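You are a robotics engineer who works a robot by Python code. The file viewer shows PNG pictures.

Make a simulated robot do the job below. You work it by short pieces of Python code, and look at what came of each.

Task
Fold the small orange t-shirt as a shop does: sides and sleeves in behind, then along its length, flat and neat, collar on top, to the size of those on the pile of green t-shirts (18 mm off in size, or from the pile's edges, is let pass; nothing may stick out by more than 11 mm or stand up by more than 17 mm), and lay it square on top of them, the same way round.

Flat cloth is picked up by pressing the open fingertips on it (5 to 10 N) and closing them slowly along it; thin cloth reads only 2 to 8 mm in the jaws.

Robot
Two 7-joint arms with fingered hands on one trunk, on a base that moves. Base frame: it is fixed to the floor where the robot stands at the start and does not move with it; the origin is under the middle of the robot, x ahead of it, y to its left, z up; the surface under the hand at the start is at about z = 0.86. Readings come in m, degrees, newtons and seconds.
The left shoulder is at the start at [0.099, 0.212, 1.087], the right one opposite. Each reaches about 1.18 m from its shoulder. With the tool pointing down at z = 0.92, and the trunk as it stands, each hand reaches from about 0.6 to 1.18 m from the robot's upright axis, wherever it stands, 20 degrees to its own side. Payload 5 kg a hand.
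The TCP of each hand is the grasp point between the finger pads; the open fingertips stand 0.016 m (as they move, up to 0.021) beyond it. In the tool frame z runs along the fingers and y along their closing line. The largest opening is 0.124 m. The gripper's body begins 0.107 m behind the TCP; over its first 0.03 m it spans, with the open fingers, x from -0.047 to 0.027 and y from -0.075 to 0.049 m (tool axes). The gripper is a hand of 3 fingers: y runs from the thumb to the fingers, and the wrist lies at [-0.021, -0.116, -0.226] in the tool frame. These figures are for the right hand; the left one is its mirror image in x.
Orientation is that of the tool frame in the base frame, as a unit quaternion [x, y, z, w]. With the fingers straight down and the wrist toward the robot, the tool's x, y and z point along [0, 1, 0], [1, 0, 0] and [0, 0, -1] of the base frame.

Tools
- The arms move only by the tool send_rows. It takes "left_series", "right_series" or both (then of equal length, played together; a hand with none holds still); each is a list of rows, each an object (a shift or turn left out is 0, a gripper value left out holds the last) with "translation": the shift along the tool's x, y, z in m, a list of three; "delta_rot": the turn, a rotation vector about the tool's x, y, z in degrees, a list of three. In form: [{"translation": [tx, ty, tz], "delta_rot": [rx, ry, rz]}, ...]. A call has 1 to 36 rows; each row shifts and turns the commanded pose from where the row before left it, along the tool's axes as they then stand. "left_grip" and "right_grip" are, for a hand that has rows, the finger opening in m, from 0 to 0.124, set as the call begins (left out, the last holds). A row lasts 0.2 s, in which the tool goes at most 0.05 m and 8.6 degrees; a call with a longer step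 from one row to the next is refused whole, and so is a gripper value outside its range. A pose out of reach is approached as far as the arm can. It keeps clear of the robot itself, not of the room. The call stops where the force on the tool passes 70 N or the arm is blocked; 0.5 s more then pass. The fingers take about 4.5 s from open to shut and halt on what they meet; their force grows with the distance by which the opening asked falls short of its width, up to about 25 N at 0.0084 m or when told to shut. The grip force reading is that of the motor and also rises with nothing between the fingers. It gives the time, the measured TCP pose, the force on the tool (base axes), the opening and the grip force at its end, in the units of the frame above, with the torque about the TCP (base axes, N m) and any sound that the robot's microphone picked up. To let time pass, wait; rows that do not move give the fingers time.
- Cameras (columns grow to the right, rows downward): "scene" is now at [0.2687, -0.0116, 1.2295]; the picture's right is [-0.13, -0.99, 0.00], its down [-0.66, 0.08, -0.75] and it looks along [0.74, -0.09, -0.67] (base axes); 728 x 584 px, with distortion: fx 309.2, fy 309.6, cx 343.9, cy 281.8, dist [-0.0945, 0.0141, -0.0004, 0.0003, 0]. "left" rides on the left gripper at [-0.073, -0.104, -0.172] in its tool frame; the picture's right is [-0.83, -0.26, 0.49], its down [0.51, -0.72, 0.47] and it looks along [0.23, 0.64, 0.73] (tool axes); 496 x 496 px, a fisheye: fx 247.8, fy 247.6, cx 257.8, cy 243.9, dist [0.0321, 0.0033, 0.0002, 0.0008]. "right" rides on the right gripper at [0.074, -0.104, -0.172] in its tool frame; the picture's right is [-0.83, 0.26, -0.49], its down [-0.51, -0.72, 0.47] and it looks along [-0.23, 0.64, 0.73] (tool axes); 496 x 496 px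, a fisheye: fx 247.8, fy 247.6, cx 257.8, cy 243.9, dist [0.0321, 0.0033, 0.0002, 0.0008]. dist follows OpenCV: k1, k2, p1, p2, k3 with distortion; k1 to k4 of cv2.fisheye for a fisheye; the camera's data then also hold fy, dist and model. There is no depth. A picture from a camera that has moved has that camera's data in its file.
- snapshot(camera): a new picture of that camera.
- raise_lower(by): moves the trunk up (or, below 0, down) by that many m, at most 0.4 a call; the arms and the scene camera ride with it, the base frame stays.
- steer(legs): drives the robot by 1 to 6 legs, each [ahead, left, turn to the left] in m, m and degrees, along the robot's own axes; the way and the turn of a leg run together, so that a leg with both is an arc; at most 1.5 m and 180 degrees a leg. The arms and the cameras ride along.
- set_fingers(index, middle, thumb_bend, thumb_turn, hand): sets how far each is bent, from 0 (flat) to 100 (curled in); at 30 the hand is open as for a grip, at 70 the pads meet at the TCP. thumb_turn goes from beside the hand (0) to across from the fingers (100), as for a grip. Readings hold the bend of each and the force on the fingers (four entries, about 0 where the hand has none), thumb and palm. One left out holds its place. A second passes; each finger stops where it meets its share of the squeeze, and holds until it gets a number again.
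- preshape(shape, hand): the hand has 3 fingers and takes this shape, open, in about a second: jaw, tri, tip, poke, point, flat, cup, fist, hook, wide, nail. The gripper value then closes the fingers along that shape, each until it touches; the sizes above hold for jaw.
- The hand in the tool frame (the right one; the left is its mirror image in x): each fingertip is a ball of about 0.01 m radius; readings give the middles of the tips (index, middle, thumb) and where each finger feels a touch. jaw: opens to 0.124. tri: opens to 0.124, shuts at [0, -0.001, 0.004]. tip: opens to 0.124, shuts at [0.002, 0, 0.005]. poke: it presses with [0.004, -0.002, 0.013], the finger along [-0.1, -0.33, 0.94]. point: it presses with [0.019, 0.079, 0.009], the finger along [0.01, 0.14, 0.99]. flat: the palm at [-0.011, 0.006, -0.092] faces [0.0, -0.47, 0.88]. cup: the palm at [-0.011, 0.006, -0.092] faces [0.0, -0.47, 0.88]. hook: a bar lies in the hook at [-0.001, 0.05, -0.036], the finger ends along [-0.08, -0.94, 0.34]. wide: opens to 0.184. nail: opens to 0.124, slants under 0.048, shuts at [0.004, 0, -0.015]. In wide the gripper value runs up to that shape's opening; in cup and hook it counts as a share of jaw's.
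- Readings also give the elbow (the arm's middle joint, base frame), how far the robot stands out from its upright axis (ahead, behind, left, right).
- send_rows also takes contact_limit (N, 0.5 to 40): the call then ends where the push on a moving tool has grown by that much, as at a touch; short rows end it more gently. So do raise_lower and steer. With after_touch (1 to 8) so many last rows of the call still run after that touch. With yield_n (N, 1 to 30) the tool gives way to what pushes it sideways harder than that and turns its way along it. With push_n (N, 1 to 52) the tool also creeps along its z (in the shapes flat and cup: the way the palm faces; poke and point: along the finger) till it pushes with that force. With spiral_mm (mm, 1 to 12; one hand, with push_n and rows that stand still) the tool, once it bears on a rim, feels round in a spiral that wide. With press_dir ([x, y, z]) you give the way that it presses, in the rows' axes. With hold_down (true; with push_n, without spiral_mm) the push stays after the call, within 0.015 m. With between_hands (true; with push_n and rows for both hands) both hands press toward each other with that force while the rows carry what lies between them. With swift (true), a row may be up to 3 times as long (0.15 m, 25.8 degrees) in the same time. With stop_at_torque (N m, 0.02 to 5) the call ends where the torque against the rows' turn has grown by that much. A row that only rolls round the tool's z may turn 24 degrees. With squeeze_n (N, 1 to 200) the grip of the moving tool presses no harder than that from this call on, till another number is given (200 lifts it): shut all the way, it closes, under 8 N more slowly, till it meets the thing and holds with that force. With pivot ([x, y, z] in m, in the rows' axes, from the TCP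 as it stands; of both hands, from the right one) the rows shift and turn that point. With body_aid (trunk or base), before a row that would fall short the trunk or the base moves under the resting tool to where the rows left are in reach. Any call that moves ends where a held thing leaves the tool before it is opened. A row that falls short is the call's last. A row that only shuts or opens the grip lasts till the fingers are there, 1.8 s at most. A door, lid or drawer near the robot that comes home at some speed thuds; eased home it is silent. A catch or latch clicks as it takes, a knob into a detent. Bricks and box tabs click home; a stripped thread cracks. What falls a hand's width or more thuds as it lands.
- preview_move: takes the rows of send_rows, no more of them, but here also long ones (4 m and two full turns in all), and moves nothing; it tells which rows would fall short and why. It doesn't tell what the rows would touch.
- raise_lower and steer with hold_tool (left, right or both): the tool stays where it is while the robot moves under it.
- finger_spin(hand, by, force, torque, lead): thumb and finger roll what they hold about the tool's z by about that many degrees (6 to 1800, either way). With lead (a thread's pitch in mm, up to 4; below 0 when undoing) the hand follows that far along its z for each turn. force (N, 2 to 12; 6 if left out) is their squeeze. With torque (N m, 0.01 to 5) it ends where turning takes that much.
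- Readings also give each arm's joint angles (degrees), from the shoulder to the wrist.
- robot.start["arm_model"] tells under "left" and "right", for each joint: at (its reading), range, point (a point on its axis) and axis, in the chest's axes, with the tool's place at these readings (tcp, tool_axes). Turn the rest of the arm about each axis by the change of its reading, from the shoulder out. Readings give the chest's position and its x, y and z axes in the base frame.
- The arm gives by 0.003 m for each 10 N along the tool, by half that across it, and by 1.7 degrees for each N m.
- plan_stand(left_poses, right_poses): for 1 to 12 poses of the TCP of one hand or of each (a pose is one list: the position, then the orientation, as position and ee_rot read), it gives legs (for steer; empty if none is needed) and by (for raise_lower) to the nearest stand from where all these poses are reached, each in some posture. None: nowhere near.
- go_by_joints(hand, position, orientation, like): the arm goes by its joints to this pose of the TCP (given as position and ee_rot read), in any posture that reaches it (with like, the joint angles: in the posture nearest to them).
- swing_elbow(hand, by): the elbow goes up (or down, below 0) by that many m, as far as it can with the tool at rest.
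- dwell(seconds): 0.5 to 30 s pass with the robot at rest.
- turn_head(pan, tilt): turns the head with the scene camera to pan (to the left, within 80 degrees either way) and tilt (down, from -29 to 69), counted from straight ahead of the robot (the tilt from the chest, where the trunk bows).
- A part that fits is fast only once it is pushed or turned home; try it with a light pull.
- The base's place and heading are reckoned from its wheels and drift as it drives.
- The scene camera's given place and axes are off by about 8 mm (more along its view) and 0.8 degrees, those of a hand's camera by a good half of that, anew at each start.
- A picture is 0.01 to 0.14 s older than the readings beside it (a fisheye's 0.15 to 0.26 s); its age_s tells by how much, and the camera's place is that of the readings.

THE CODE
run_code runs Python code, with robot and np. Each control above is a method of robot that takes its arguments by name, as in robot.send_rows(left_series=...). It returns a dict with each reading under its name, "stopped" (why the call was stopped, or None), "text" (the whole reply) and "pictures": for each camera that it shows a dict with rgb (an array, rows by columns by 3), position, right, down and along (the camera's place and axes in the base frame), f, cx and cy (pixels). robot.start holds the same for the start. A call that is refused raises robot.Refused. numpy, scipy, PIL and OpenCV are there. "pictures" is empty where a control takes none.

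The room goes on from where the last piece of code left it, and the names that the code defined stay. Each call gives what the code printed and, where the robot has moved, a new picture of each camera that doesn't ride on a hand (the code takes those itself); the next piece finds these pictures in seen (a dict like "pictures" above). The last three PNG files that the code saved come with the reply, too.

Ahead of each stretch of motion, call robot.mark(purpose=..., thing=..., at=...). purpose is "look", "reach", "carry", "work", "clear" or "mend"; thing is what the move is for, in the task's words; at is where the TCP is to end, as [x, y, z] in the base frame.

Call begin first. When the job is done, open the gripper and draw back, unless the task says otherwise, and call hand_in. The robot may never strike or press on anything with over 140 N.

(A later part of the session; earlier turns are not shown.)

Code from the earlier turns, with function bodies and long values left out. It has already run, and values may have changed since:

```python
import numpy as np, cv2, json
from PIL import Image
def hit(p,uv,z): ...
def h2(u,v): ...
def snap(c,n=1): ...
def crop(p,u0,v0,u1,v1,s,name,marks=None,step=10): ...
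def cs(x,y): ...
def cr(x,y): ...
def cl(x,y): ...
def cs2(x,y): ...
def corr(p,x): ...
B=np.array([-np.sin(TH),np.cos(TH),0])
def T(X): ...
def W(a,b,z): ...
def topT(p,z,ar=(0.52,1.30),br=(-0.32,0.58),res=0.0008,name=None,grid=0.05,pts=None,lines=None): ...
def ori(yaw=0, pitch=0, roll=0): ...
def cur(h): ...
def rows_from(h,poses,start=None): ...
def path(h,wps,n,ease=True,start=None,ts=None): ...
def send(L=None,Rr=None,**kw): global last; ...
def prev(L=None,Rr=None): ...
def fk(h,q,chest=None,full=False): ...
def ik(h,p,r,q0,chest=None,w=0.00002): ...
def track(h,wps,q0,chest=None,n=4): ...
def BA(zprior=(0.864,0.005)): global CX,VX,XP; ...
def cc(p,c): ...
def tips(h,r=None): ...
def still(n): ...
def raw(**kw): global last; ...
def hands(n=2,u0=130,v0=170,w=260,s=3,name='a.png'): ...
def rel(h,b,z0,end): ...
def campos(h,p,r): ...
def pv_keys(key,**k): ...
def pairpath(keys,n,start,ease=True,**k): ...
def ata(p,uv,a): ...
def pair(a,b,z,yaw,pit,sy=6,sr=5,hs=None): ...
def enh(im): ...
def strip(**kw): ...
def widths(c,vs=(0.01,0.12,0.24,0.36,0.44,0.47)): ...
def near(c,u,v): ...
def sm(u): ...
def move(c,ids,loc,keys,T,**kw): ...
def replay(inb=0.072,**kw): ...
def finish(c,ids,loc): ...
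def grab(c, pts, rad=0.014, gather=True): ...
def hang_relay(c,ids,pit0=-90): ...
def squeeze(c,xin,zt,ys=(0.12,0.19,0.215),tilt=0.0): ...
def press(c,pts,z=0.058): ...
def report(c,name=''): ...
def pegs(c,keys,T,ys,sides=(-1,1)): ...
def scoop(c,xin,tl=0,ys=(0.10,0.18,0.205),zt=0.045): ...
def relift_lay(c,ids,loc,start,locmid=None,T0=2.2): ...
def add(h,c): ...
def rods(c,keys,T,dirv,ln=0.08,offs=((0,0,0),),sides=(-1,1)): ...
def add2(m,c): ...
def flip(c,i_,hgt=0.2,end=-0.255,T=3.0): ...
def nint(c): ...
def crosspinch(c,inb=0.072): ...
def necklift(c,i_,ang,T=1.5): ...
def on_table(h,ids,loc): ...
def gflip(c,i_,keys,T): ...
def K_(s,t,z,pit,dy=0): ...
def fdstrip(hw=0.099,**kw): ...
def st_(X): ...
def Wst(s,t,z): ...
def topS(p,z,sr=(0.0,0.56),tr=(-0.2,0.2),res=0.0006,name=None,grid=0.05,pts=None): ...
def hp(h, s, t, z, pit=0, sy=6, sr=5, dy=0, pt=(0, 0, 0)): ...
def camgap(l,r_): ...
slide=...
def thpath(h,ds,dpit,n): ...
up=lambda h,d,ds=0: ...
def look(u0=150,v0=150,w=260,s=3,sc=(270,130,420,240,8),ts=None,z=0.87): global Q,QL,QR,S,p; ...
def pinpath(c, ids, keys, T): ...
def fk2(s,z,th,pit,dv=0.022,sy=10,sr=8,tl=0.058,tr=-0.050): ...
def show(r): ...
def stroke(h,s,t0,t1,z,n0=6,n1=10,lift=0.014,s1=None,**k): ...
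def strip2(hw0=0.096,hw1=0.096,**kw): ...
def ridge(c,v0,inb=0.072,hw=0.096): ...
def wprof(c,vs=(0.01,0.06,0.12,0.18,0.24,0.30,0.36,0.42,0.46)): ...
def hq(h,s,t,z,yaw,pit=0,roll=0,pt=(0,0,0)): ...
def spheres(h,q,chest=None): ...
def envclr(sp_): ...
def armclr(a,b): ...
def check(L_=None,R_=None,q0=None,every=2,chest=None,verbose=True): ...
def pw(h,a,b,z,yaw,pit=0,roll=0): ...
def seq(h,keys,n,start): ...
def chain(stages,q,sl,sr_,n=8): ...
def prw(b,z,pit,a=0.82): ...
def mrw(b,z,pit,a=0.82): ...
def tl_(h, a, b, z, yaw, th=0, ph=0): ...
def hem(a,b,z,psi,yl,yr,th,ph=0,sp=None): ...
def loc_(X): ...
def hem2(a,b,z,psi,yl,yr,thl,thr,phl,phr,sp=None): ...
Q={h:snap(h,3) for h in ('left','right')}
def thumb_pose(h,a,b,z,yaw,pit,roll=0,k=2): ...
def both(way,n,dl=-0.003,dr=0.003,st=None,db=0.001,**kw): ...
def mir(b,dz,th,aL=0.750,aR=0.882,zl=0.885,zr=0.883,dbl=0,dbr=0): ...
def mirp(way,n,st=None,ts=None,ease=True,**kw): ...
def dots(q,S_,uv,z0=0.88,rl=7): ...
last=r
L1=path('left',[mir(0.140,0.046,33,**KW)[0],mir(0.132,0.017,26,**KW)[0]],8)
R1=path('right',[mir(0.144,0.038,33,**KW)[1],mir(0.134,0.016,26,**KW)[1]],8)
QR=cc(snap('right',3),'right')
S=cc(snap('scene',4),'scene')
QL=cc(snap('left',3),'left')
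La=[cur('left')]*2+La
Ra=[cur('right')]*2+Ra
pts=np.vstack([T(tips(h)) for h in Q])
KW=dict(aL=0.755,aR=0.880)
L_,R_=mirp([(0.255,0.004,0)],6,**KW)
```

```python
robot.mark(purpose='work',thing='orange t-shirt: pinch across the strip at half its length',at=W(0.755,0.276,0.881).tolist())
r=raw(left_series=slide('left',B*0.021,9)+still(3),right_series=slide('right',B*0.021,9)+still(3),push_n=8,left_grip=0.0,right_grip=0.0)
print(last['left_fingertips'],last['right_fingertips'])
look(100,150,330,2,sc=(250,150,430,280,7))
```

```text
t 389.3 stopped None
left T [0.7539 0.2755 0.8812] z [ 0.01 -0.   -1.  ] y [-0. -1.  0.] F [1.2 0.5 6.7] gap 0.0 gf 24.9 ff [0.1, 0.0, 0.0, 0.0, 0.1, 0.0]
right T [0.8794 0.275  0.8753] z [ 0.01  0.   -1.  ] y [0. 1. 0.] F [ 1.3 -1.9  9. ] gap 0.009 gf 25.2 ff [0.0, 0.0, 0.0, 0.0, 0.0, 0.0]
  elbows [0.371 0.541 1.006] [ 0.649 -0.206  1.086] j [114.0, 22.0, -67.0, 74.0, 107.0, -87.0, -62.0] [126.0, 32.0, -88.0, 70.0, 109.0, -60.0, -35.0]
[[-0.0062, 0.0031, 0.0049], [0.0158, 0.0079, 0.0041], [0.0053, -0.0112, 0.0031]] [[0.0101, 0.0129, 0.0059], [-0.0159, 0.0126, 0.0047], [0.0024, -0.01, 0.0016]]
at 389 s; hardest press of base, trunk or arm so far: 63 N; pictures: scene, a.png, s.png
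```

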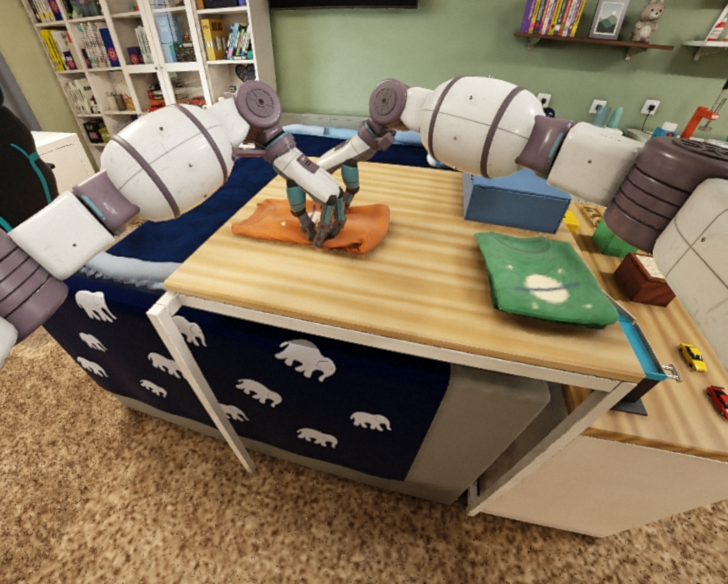

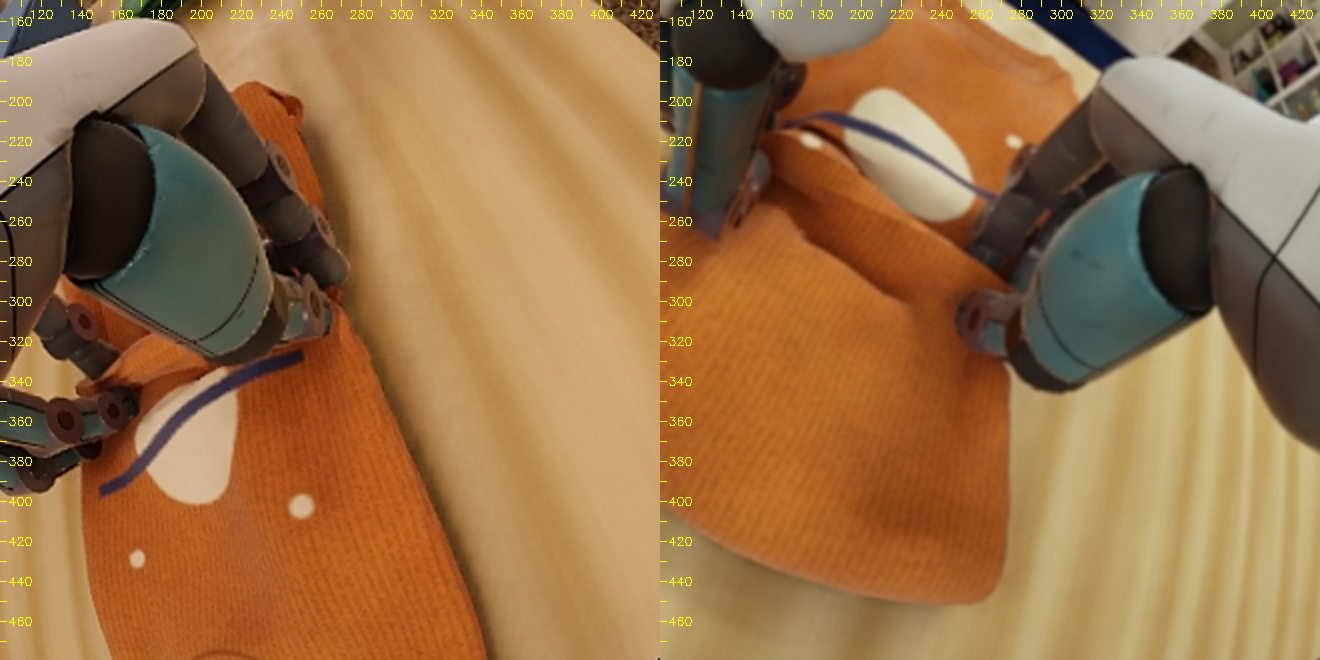

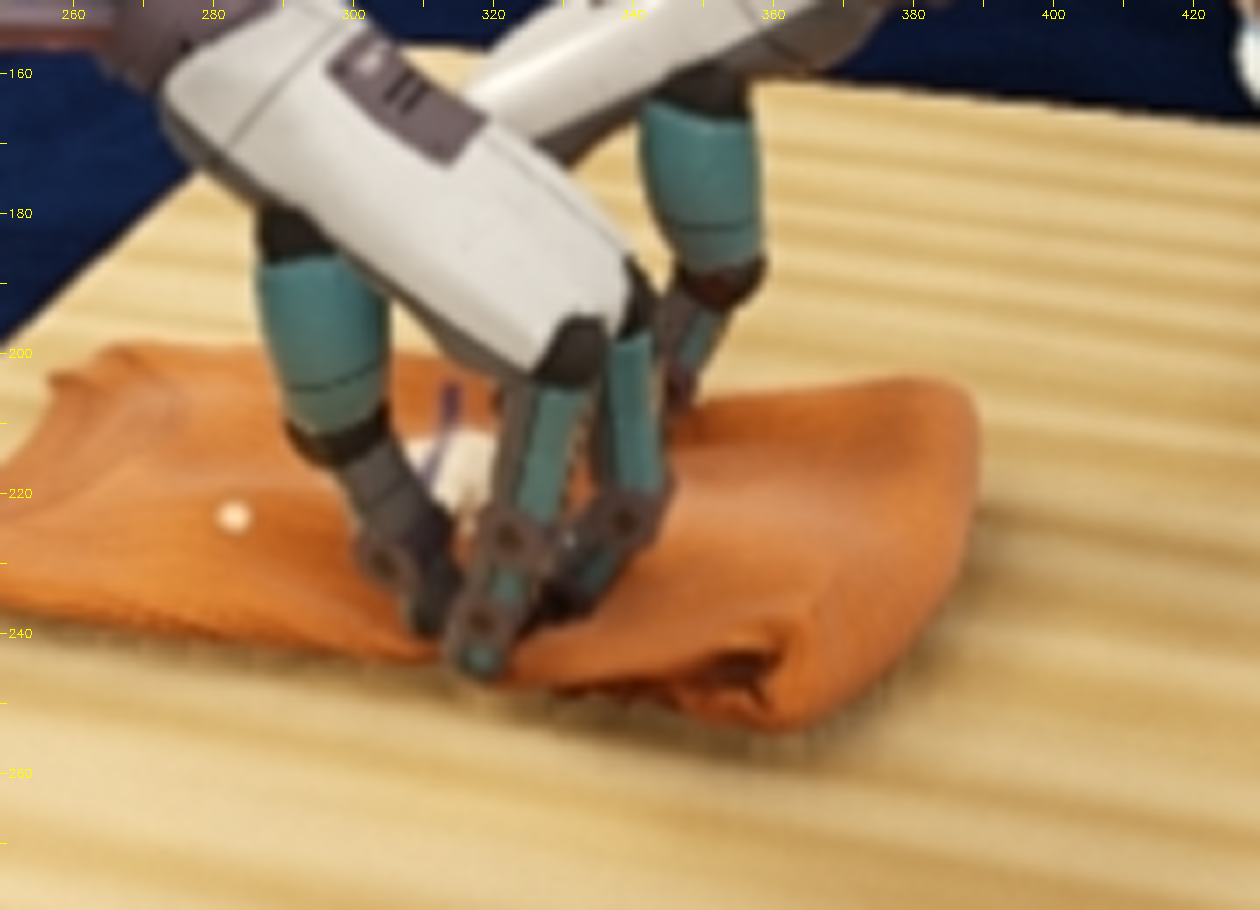

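```python
L1,R1=mirp([(0.272,0.025,0),(0.258,0.062,3)],7,**KW); check(L1,R1)
robot.mark(purpose='work',thing='orange t-shirt: fold it in half, the lower half behind',at=W(0.755,0.03,0.905).tolist())
r=send(L1,R1)
print(last['left_fingertips'],last['right_fingertips'])
look(60,150,346,2,sc=(270,170,410,270,10))
```

```text
check {'arm': (0.047, 'hand-hand', 2), 'left': (0.073, 'thumb-table', 0), 'right': (0.067, 'thumb-table', 0)} ikerr 0.0 q [120.0, 20.0, -67.0, 73.0, 107.0, -91.0, -57.0] [129.0, 35.0, -85.0, 71.0, 112.0, -63.0, -35.0]
t 391.3 stopped None
left T [0.7562 0.2586 0.942 ] z [-0.01  0.05 -1.  ] y [ 0.   -1.   -0.05] F [ 0.4  0.6 -0.3] gap 0.0 gf 25.0 ff [0.0, 0.0, 0.1, 0.1, 0.0, 0.0]
right T [0.881  0.259  0.9346] z [-0.01  0.05 -1.  ] y [0.   1.   0.05] F [ 0.2  0.1 -0.7] gap 0.0083 gf 24.5 ff [0.1, 0.1, 0.1, 0.0, 0.0, 0.0]
  elbows [0.388 0.528 1.046] [ 0.646 -0.226  1.105] j [119.0, 20.0, -67.0, 73.0, 107.0, -91.0, -57.0] [128.0, 34.0, -85.0, 71.0, 112.0, -63.0, -35.0]
[[-0.0086, 0.0033, 0.0054], [0.0147, 0.0082, 0.0045], [0.0053, -0.0112, 0.0031]] [[0.0079, 0.0134, 0.0048], [-0.0145, 0.0124, 0.005], [0.0015, -0.0089, 0.0017]]
at 391 s; hardest press of base, trunk or arm so far: 63 N; pictures: scene, a.png, s.png
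```

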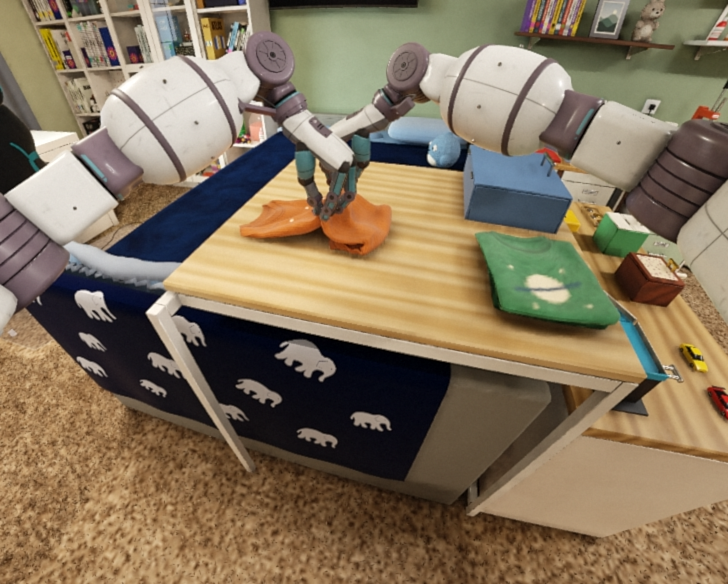

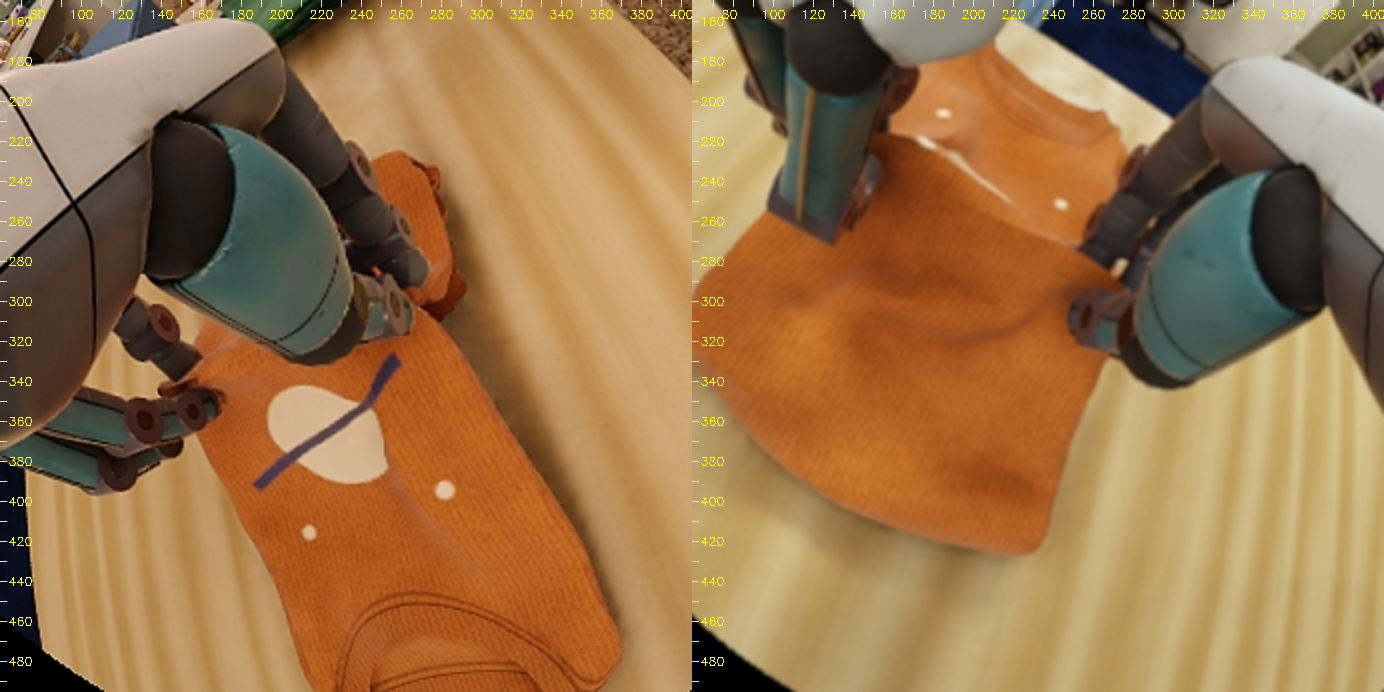

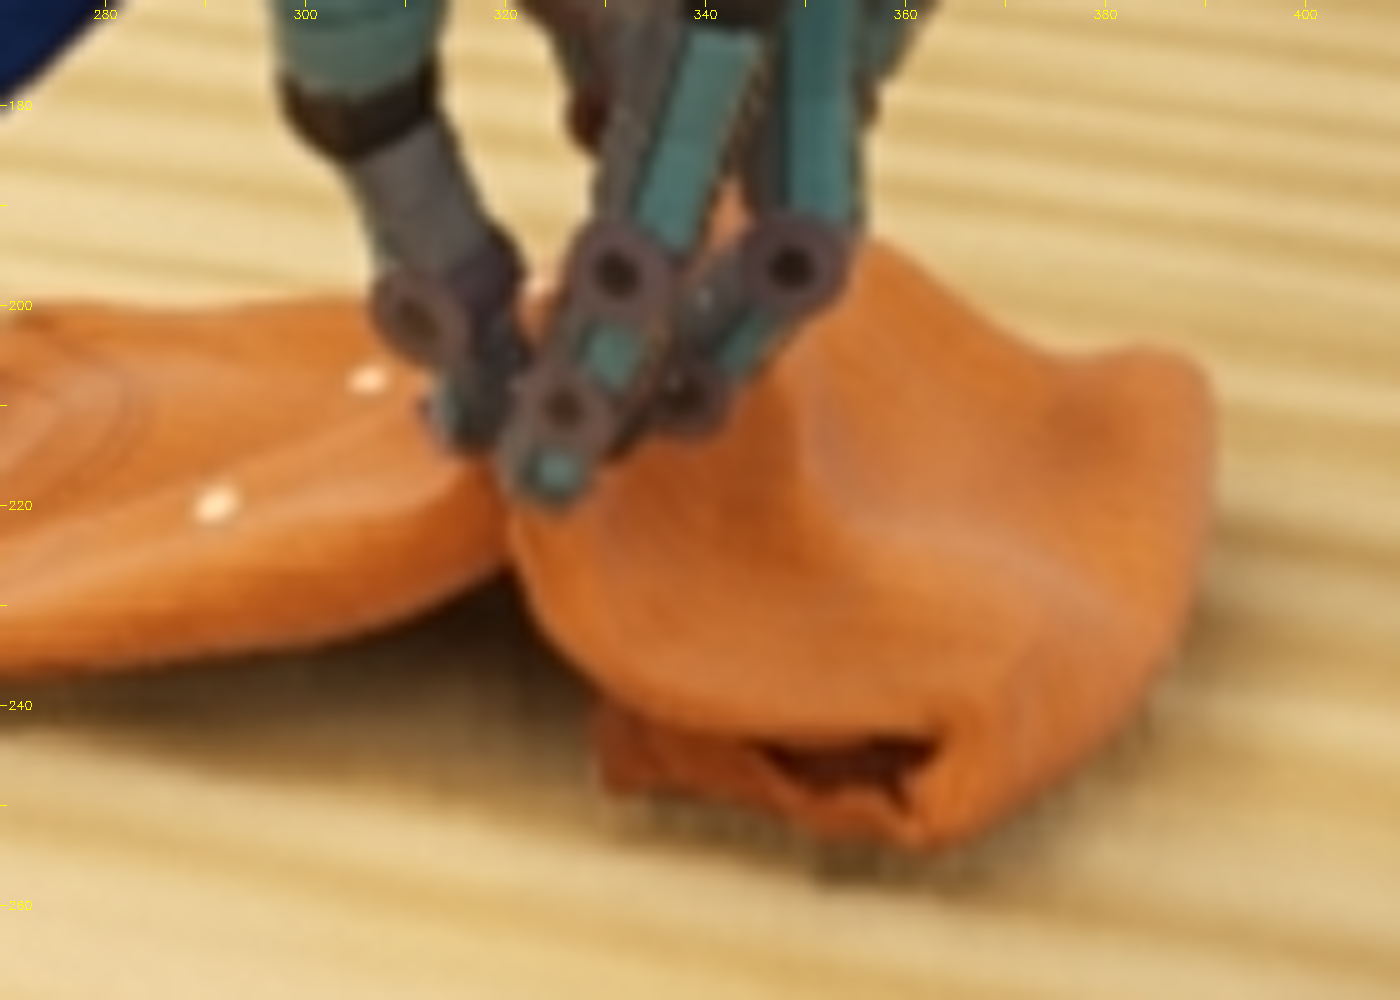

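```python
L1,R1=mirp([(0.238,0.10,6),(0.205,0.135,11)],8,**KW); check(L1,R1)
r=send(L1,R1)
look(60,150,346,2,sc=(270,150,410,270,10))
```

```text
check {'arm': (0.047, 'hand-hand', 0), 'left': (0.137, 'thumb-table', 0), 'right': (0.123, 'elbow-pile', 0)} ikerr 0.0 q [127.0, 14.0, -69.0, 72.0, 105.0, -95.0, -50.0] [130.0, 42.0, -80.0, 76.0, 117.0, -63.0, -37.0]
t 393.6 stopped None
left T [0.7549 0.2049 1.0201] z [ 0.    0.19 -0.98] y [-0.   -0.98 -0.19] F [ 1.3  0.6 -0.6] gap 0.0 gf 25.1 ff [0.1, 0.0, 0.0, 0.1, 0.1, 0.0]
right T [0.8799 0.2056 1.0139] z [ 0.    0.19 -0.98] y [-0.01  0.98  0.19] F [ 0.1  0.3 -0.8] gap 0.008 gf 25.3 ff [0.0, 0.1, 0.0, 0.0, 0.0, 0.0]
  elbows [0.418 0.487 1.109] [ 0.633 -0.288  1.113] j [127.0, 14.0, -69.0, 72.0, 105.0, -95.0, -50.0] [129.0, 42.0, -79.0, 76.0, 116.0, -63.0, -38.0]
at 394 s; hardest press of base, trunk or arm so far: 63 N; pictures: scene, a.png, s.png
```

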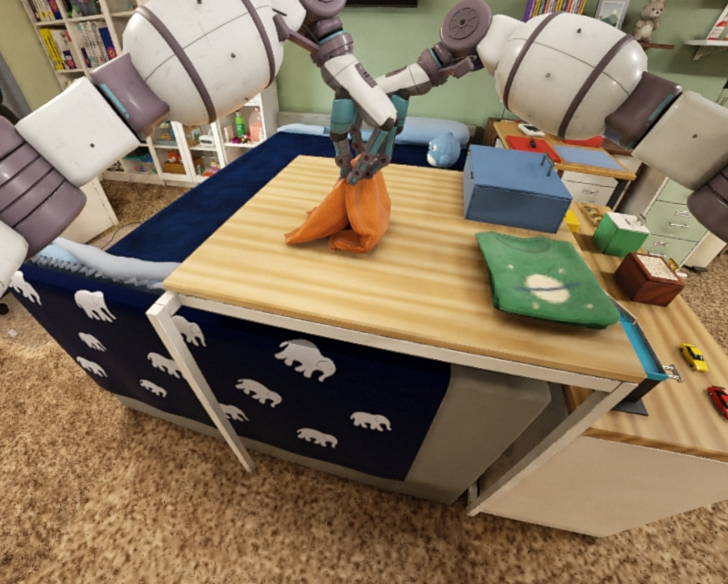

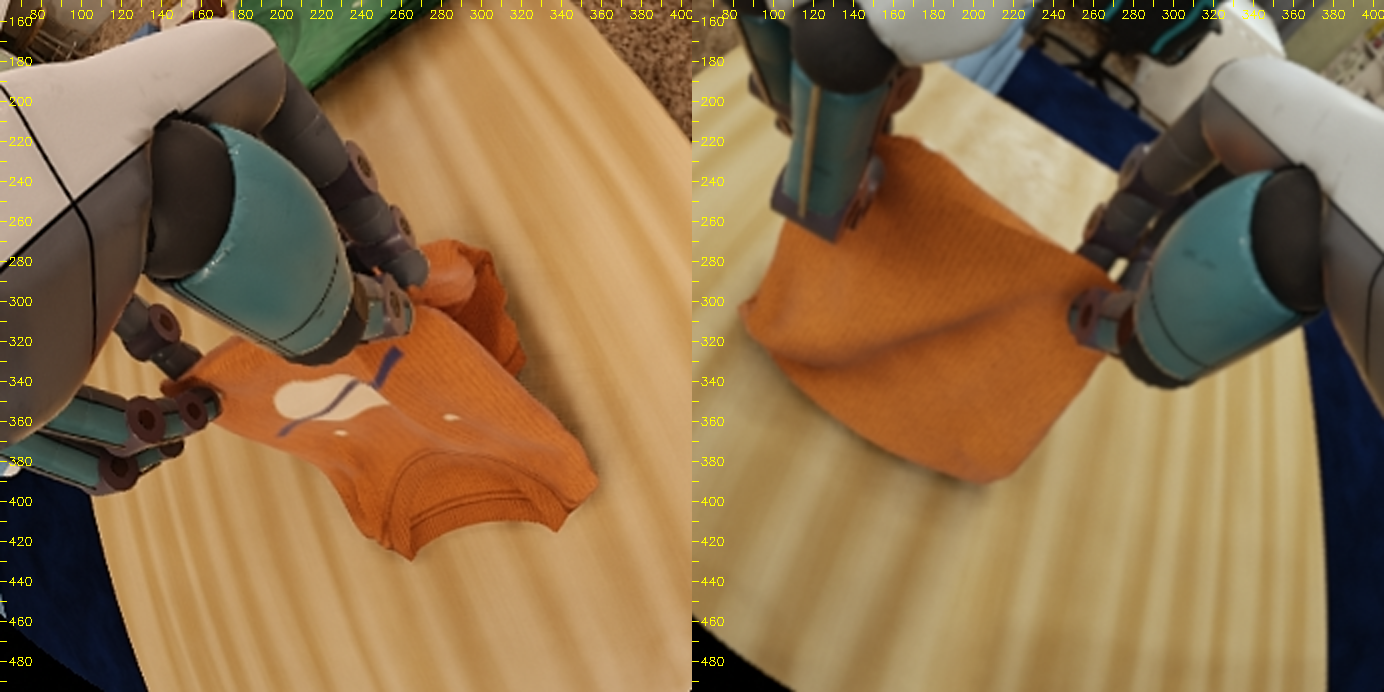

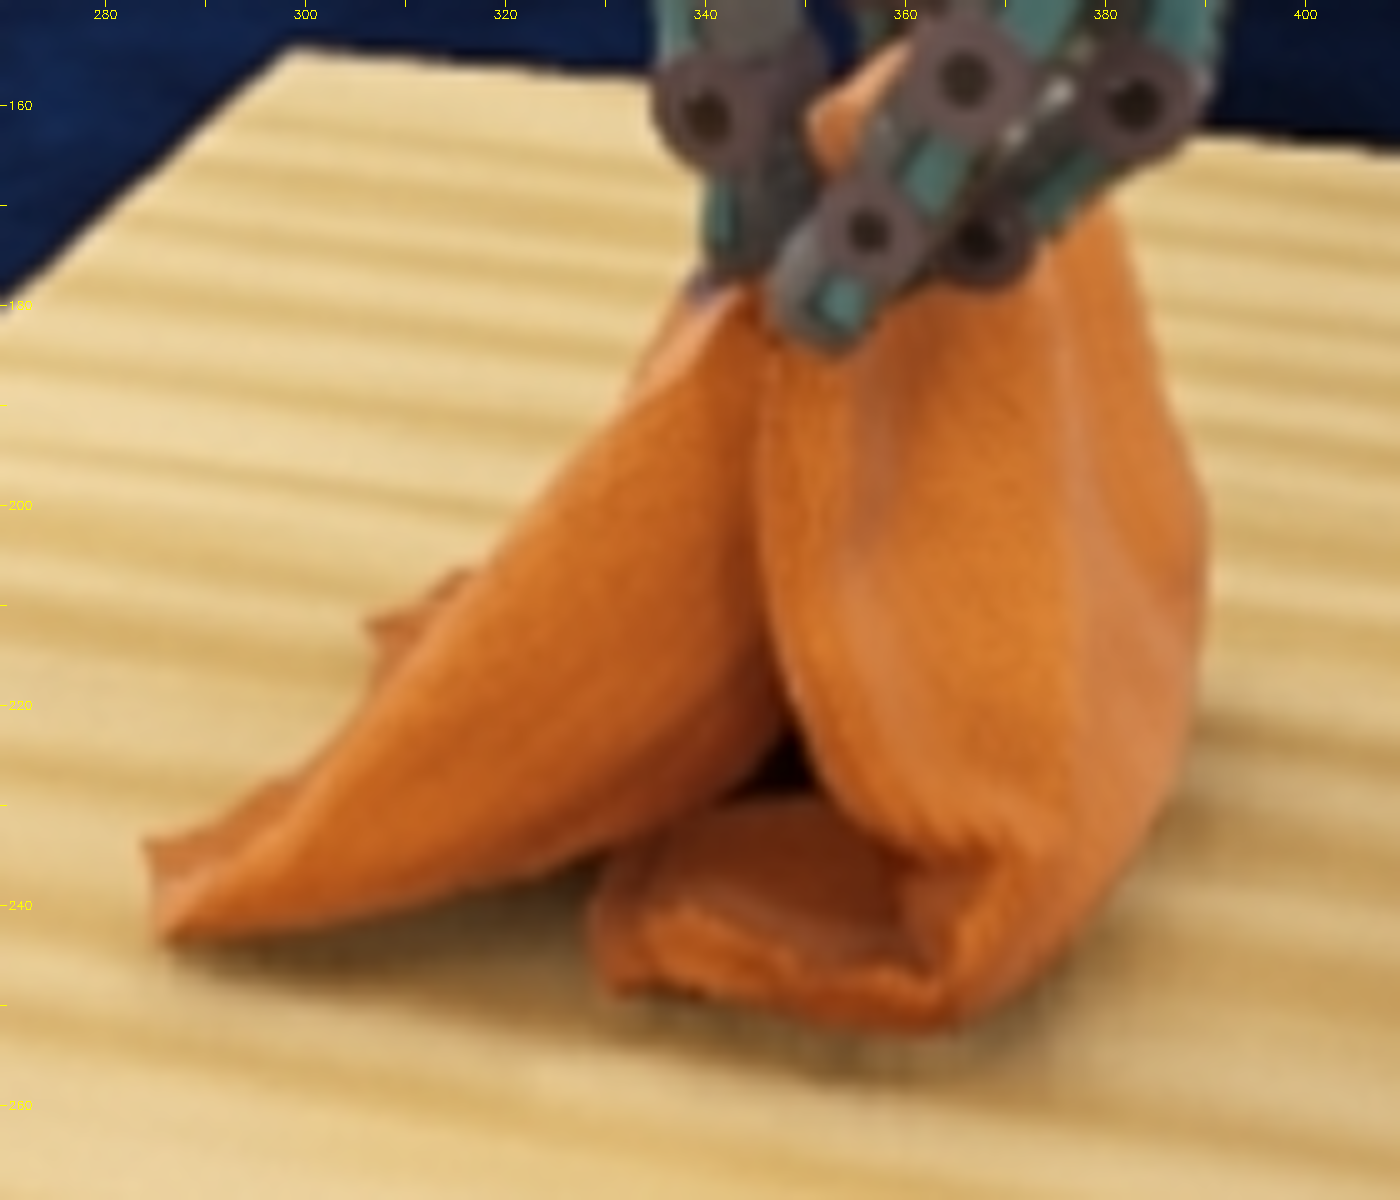

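```python
QL=cc(snap('left',6),'left'); QR=cc(snap('right',6),'right'); S=cc(snap('scene',10),'scene')
Image.fromarray(np.hstack([enh(crop(QL,250,255,370,425,7,None)),enh(crop(QR,140,250,280,420,7,None))])).save('a.png')
Image.fromarray(enh(crop(S,315,205,400,262,18,None))).save('s.png')
for uv in [(205,391),(170,380),(130,355),(100,330),(86,308),(225,385)]: print(uv,[T(hit(QR,[uv],z_)[0]).round(3).tolist() for z_ in (0.87,0.885)])
for uv in [(330,248),(362,252),(286,243),(284,234),(306,212)]: print(uv,[T(hit(S,[uv],z_)[0]).round(3).tolist() for z_ in (0.867,)])
for uv in [(358,392),(338,415),(265,429),(240,416),(322,333),(318,305),(305,275)]: print(uv,[T(hit(QL,[uv],z_)[0]).round(3).tolist() for z_ in (0.87,)])
```

```text
(205, 391) [[0.905, 0.153, 0.87], [0.9, 0.149, 0.885]]
(170, 380) [[0.86, 0.149, 0.87], [0.858, 0.145, 0.885]]
(130, 355) [[0.806, 0.155, 0.87], [0.806, 0.15, 0.885]]
(100, 330) [[0.761, 0.163, 0.87], [0.764, 0.159, 0.885]]
(86, 308) [[0.733, 0.178, 0.87], [0.736, 0.172, 0.885]]
(225, 385) [[0.929, 0.17, 0.87], [0.923, 0.165, 0.885]]
(330, 248) [[0.743, 0.245, 0.867]]
(362, 252) [[0.746, 0.18, 0.867]]
(286, 243) [[0.737, 0.339, 0.867]]
(284, 234) [[0.768, 0.357, 0.867]]
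(306, 212) [[0.873, 0.345, 0.867]]
(358, 392) [[0.737, 0.338, 0.87]]
(338, 415) [[0.772, 0.357, 0.87]]
(265, 429) [[0.877, 0.344, 0.87]]
(240, 416) [[0.908, 0.315, 0.87]]
(322, 333) [[0.747, 0.248, 0.87]]
(318, 305) [[0.736, 0.212, 0.87]]
(305, 275) [[0.733, 0.166, 0.87]]
at 394 s; hardest press of base, trunk or arm so far: 63 N; pictures: a.png, s.png
```

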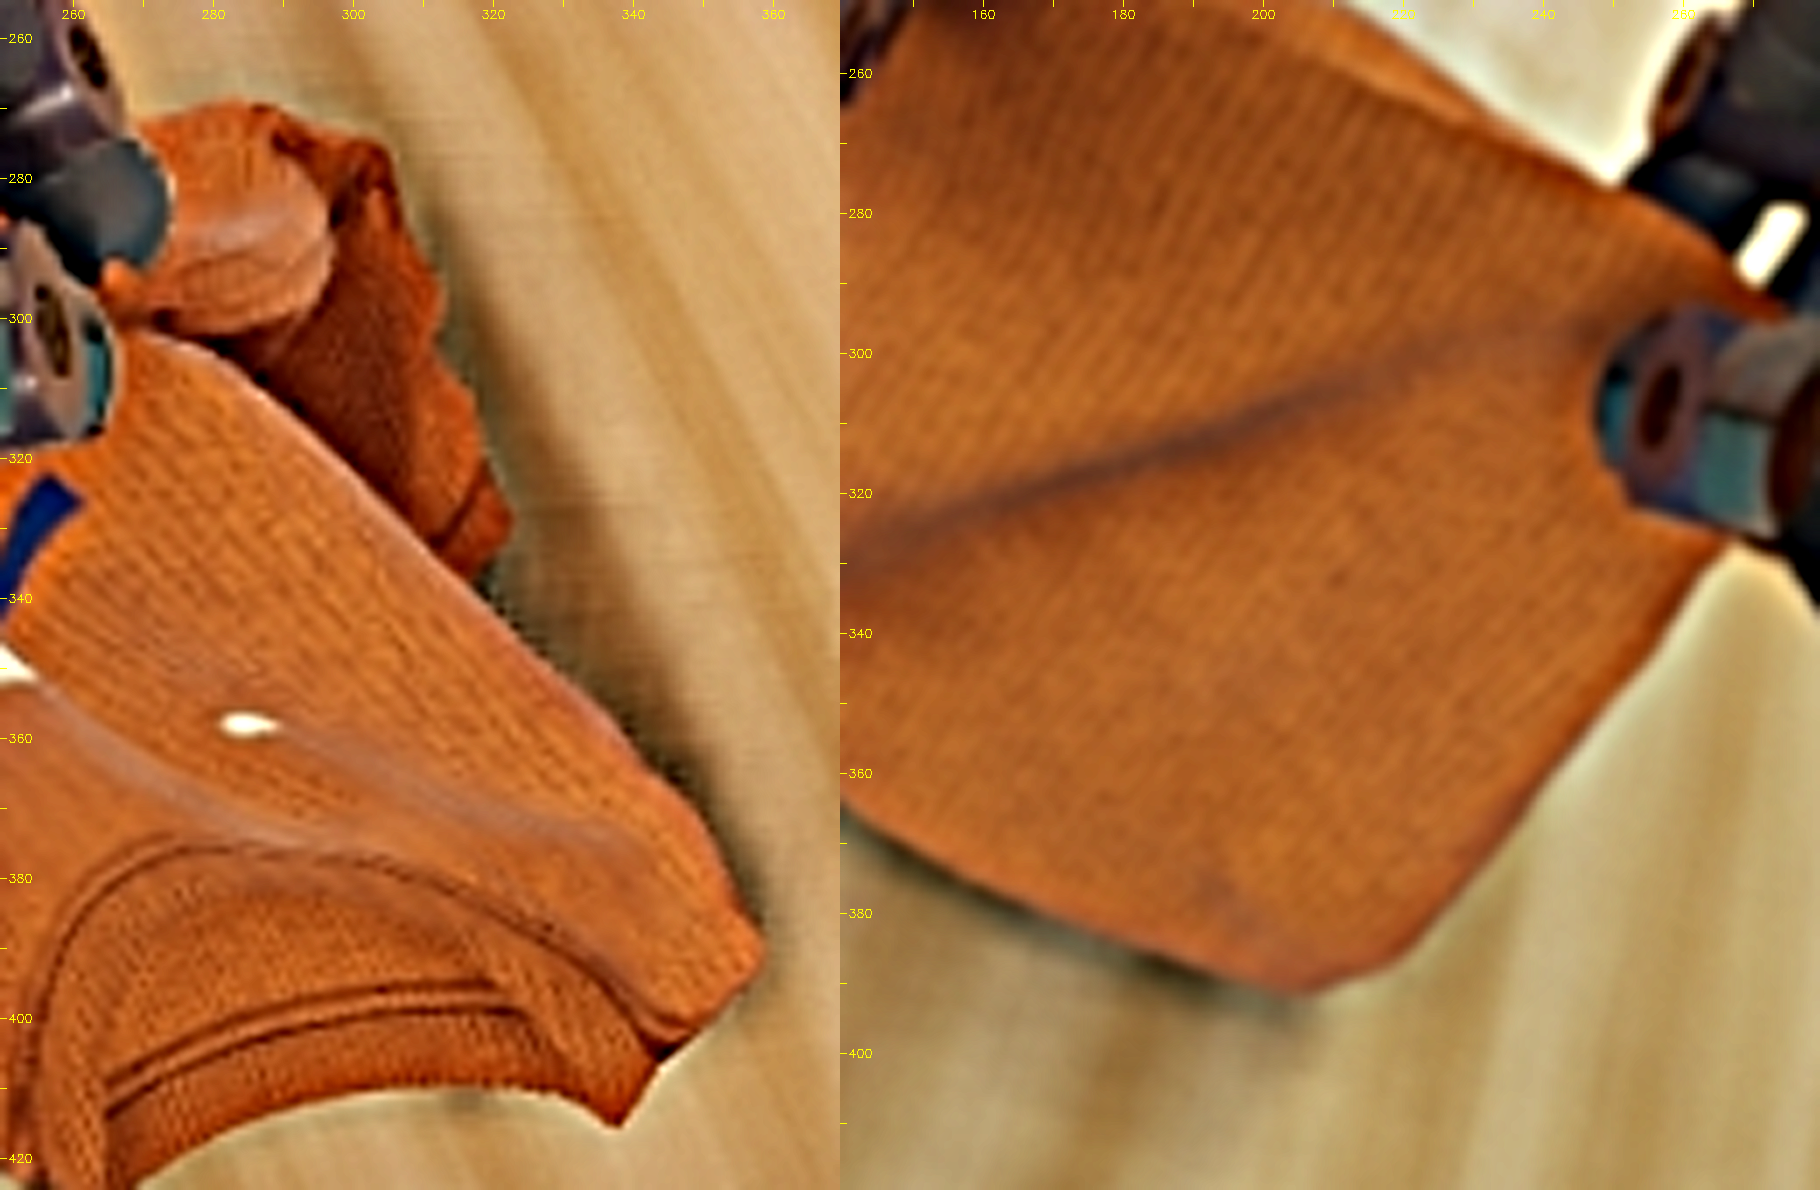

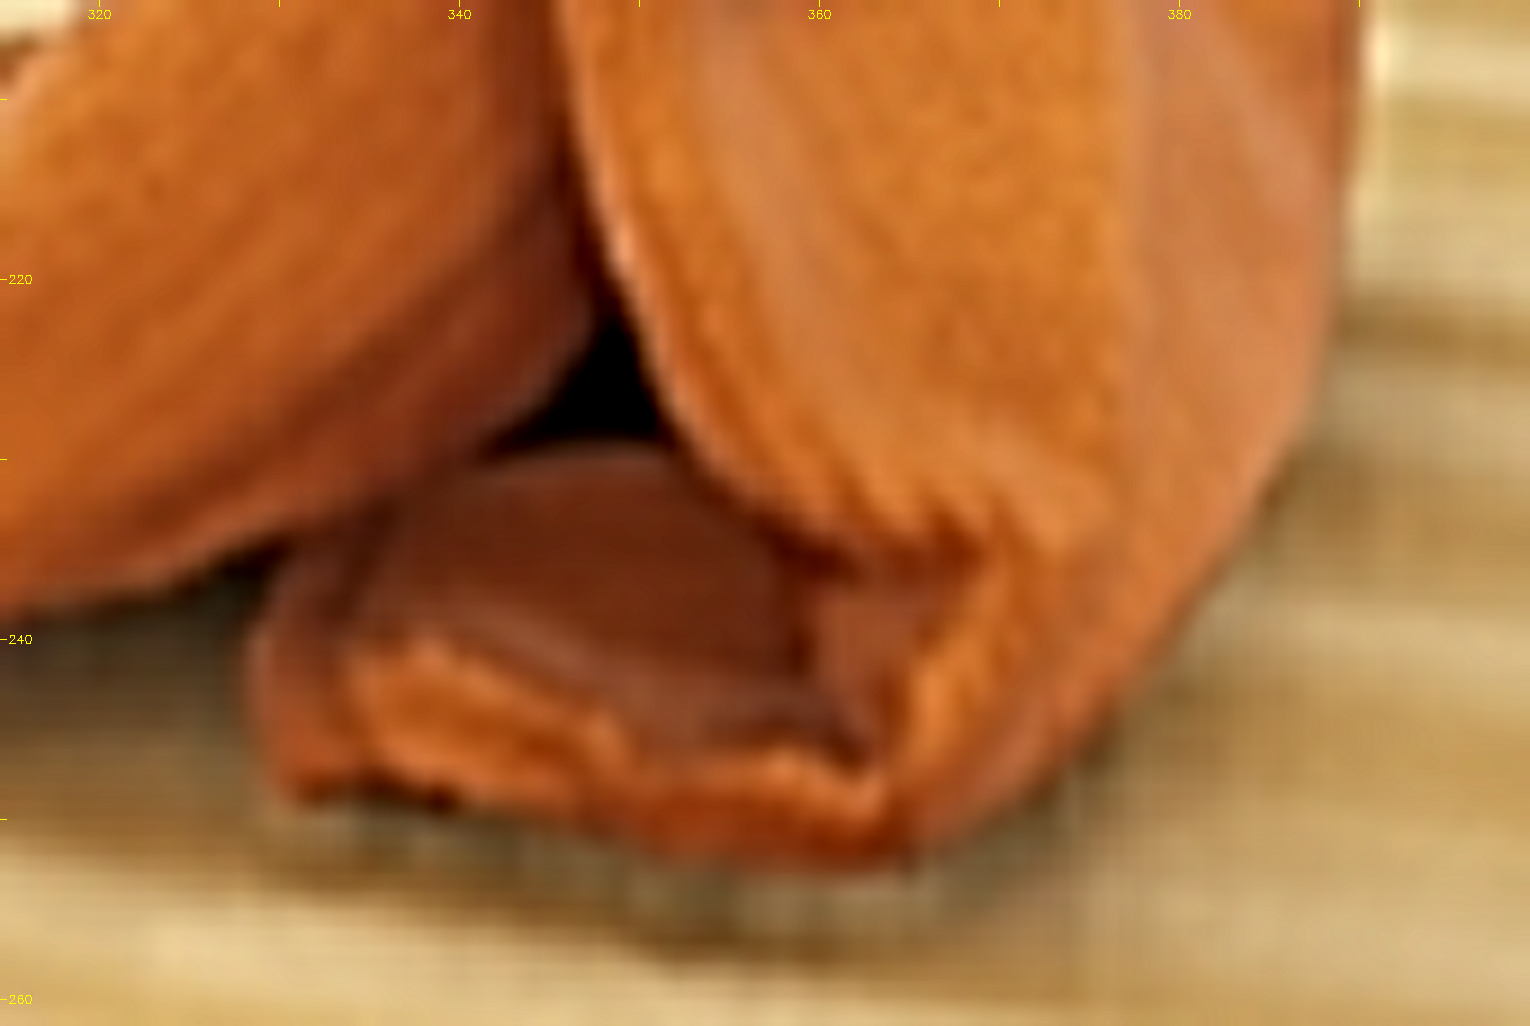

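```python
L1,R1=mirp([(0.187,0.160,14),(0.160,0.170,18)],7,**KW); check(L1,R1)
r=send(L1,R1)
QL=cc(snap('left',4),'left'); QR=cc(snap('right',4),'right'); S=cc(snap('scene',6),'scene')
Image.fromarray(np.hstack([crop(QL,130,230,390,440,4,None),crop(QR,70,200,290,410,4,None)])).save('a.png')
crop(S,290,140,420,270,10,'s.png')
```

```text
check {'arm': (0.048, 'hand-hand', 0), 'left': (0.199, 'elbow-table', 0), 'right': (0.133, 'elbow-pile', 0)} ikerr 0.0 q [132.0, 8.0, -71.0, 70.0, 104.0, -98.0, -46.0] [128.0, 48.0, -75.0, 79.0, 122.0, -62.0, -41.0]
t 395.8 stopped None
left T [0.7544 0.1602 1.0546] z [ 0.01  0.31 -0.95] y [-0.   -0.95 -0.31] F [ 1.2  0.9 -0.2] gap 0.0 gf 25.3 ff [0.0, 0.0, 0.0, 0.0, 0.1, 0.0]
right T [0.8804 0.1601 1.0494] z [ 0.    0.31 -0.95] y [0.01 0.95 0.31] F [ 0.   0.2 -0.8] gap 0.008 gf 25.5 ff [0.0, 0.0, 0.0, 0.0, 0.0, 0.1]
  elbows [0.439 0.443 1.148] [ 0.617 -0.337  1.105] j [132.0, 8.0, -70.0, 70.0, 103.0, -98.0, -46.0] [127.0, 48.0, -74.0, 79.0, 121.0, -62.0, -40.0]
at 397 s; hardest press of base, trunk or arm so far: 63 N; pictures: scene, a.png, s.png
```

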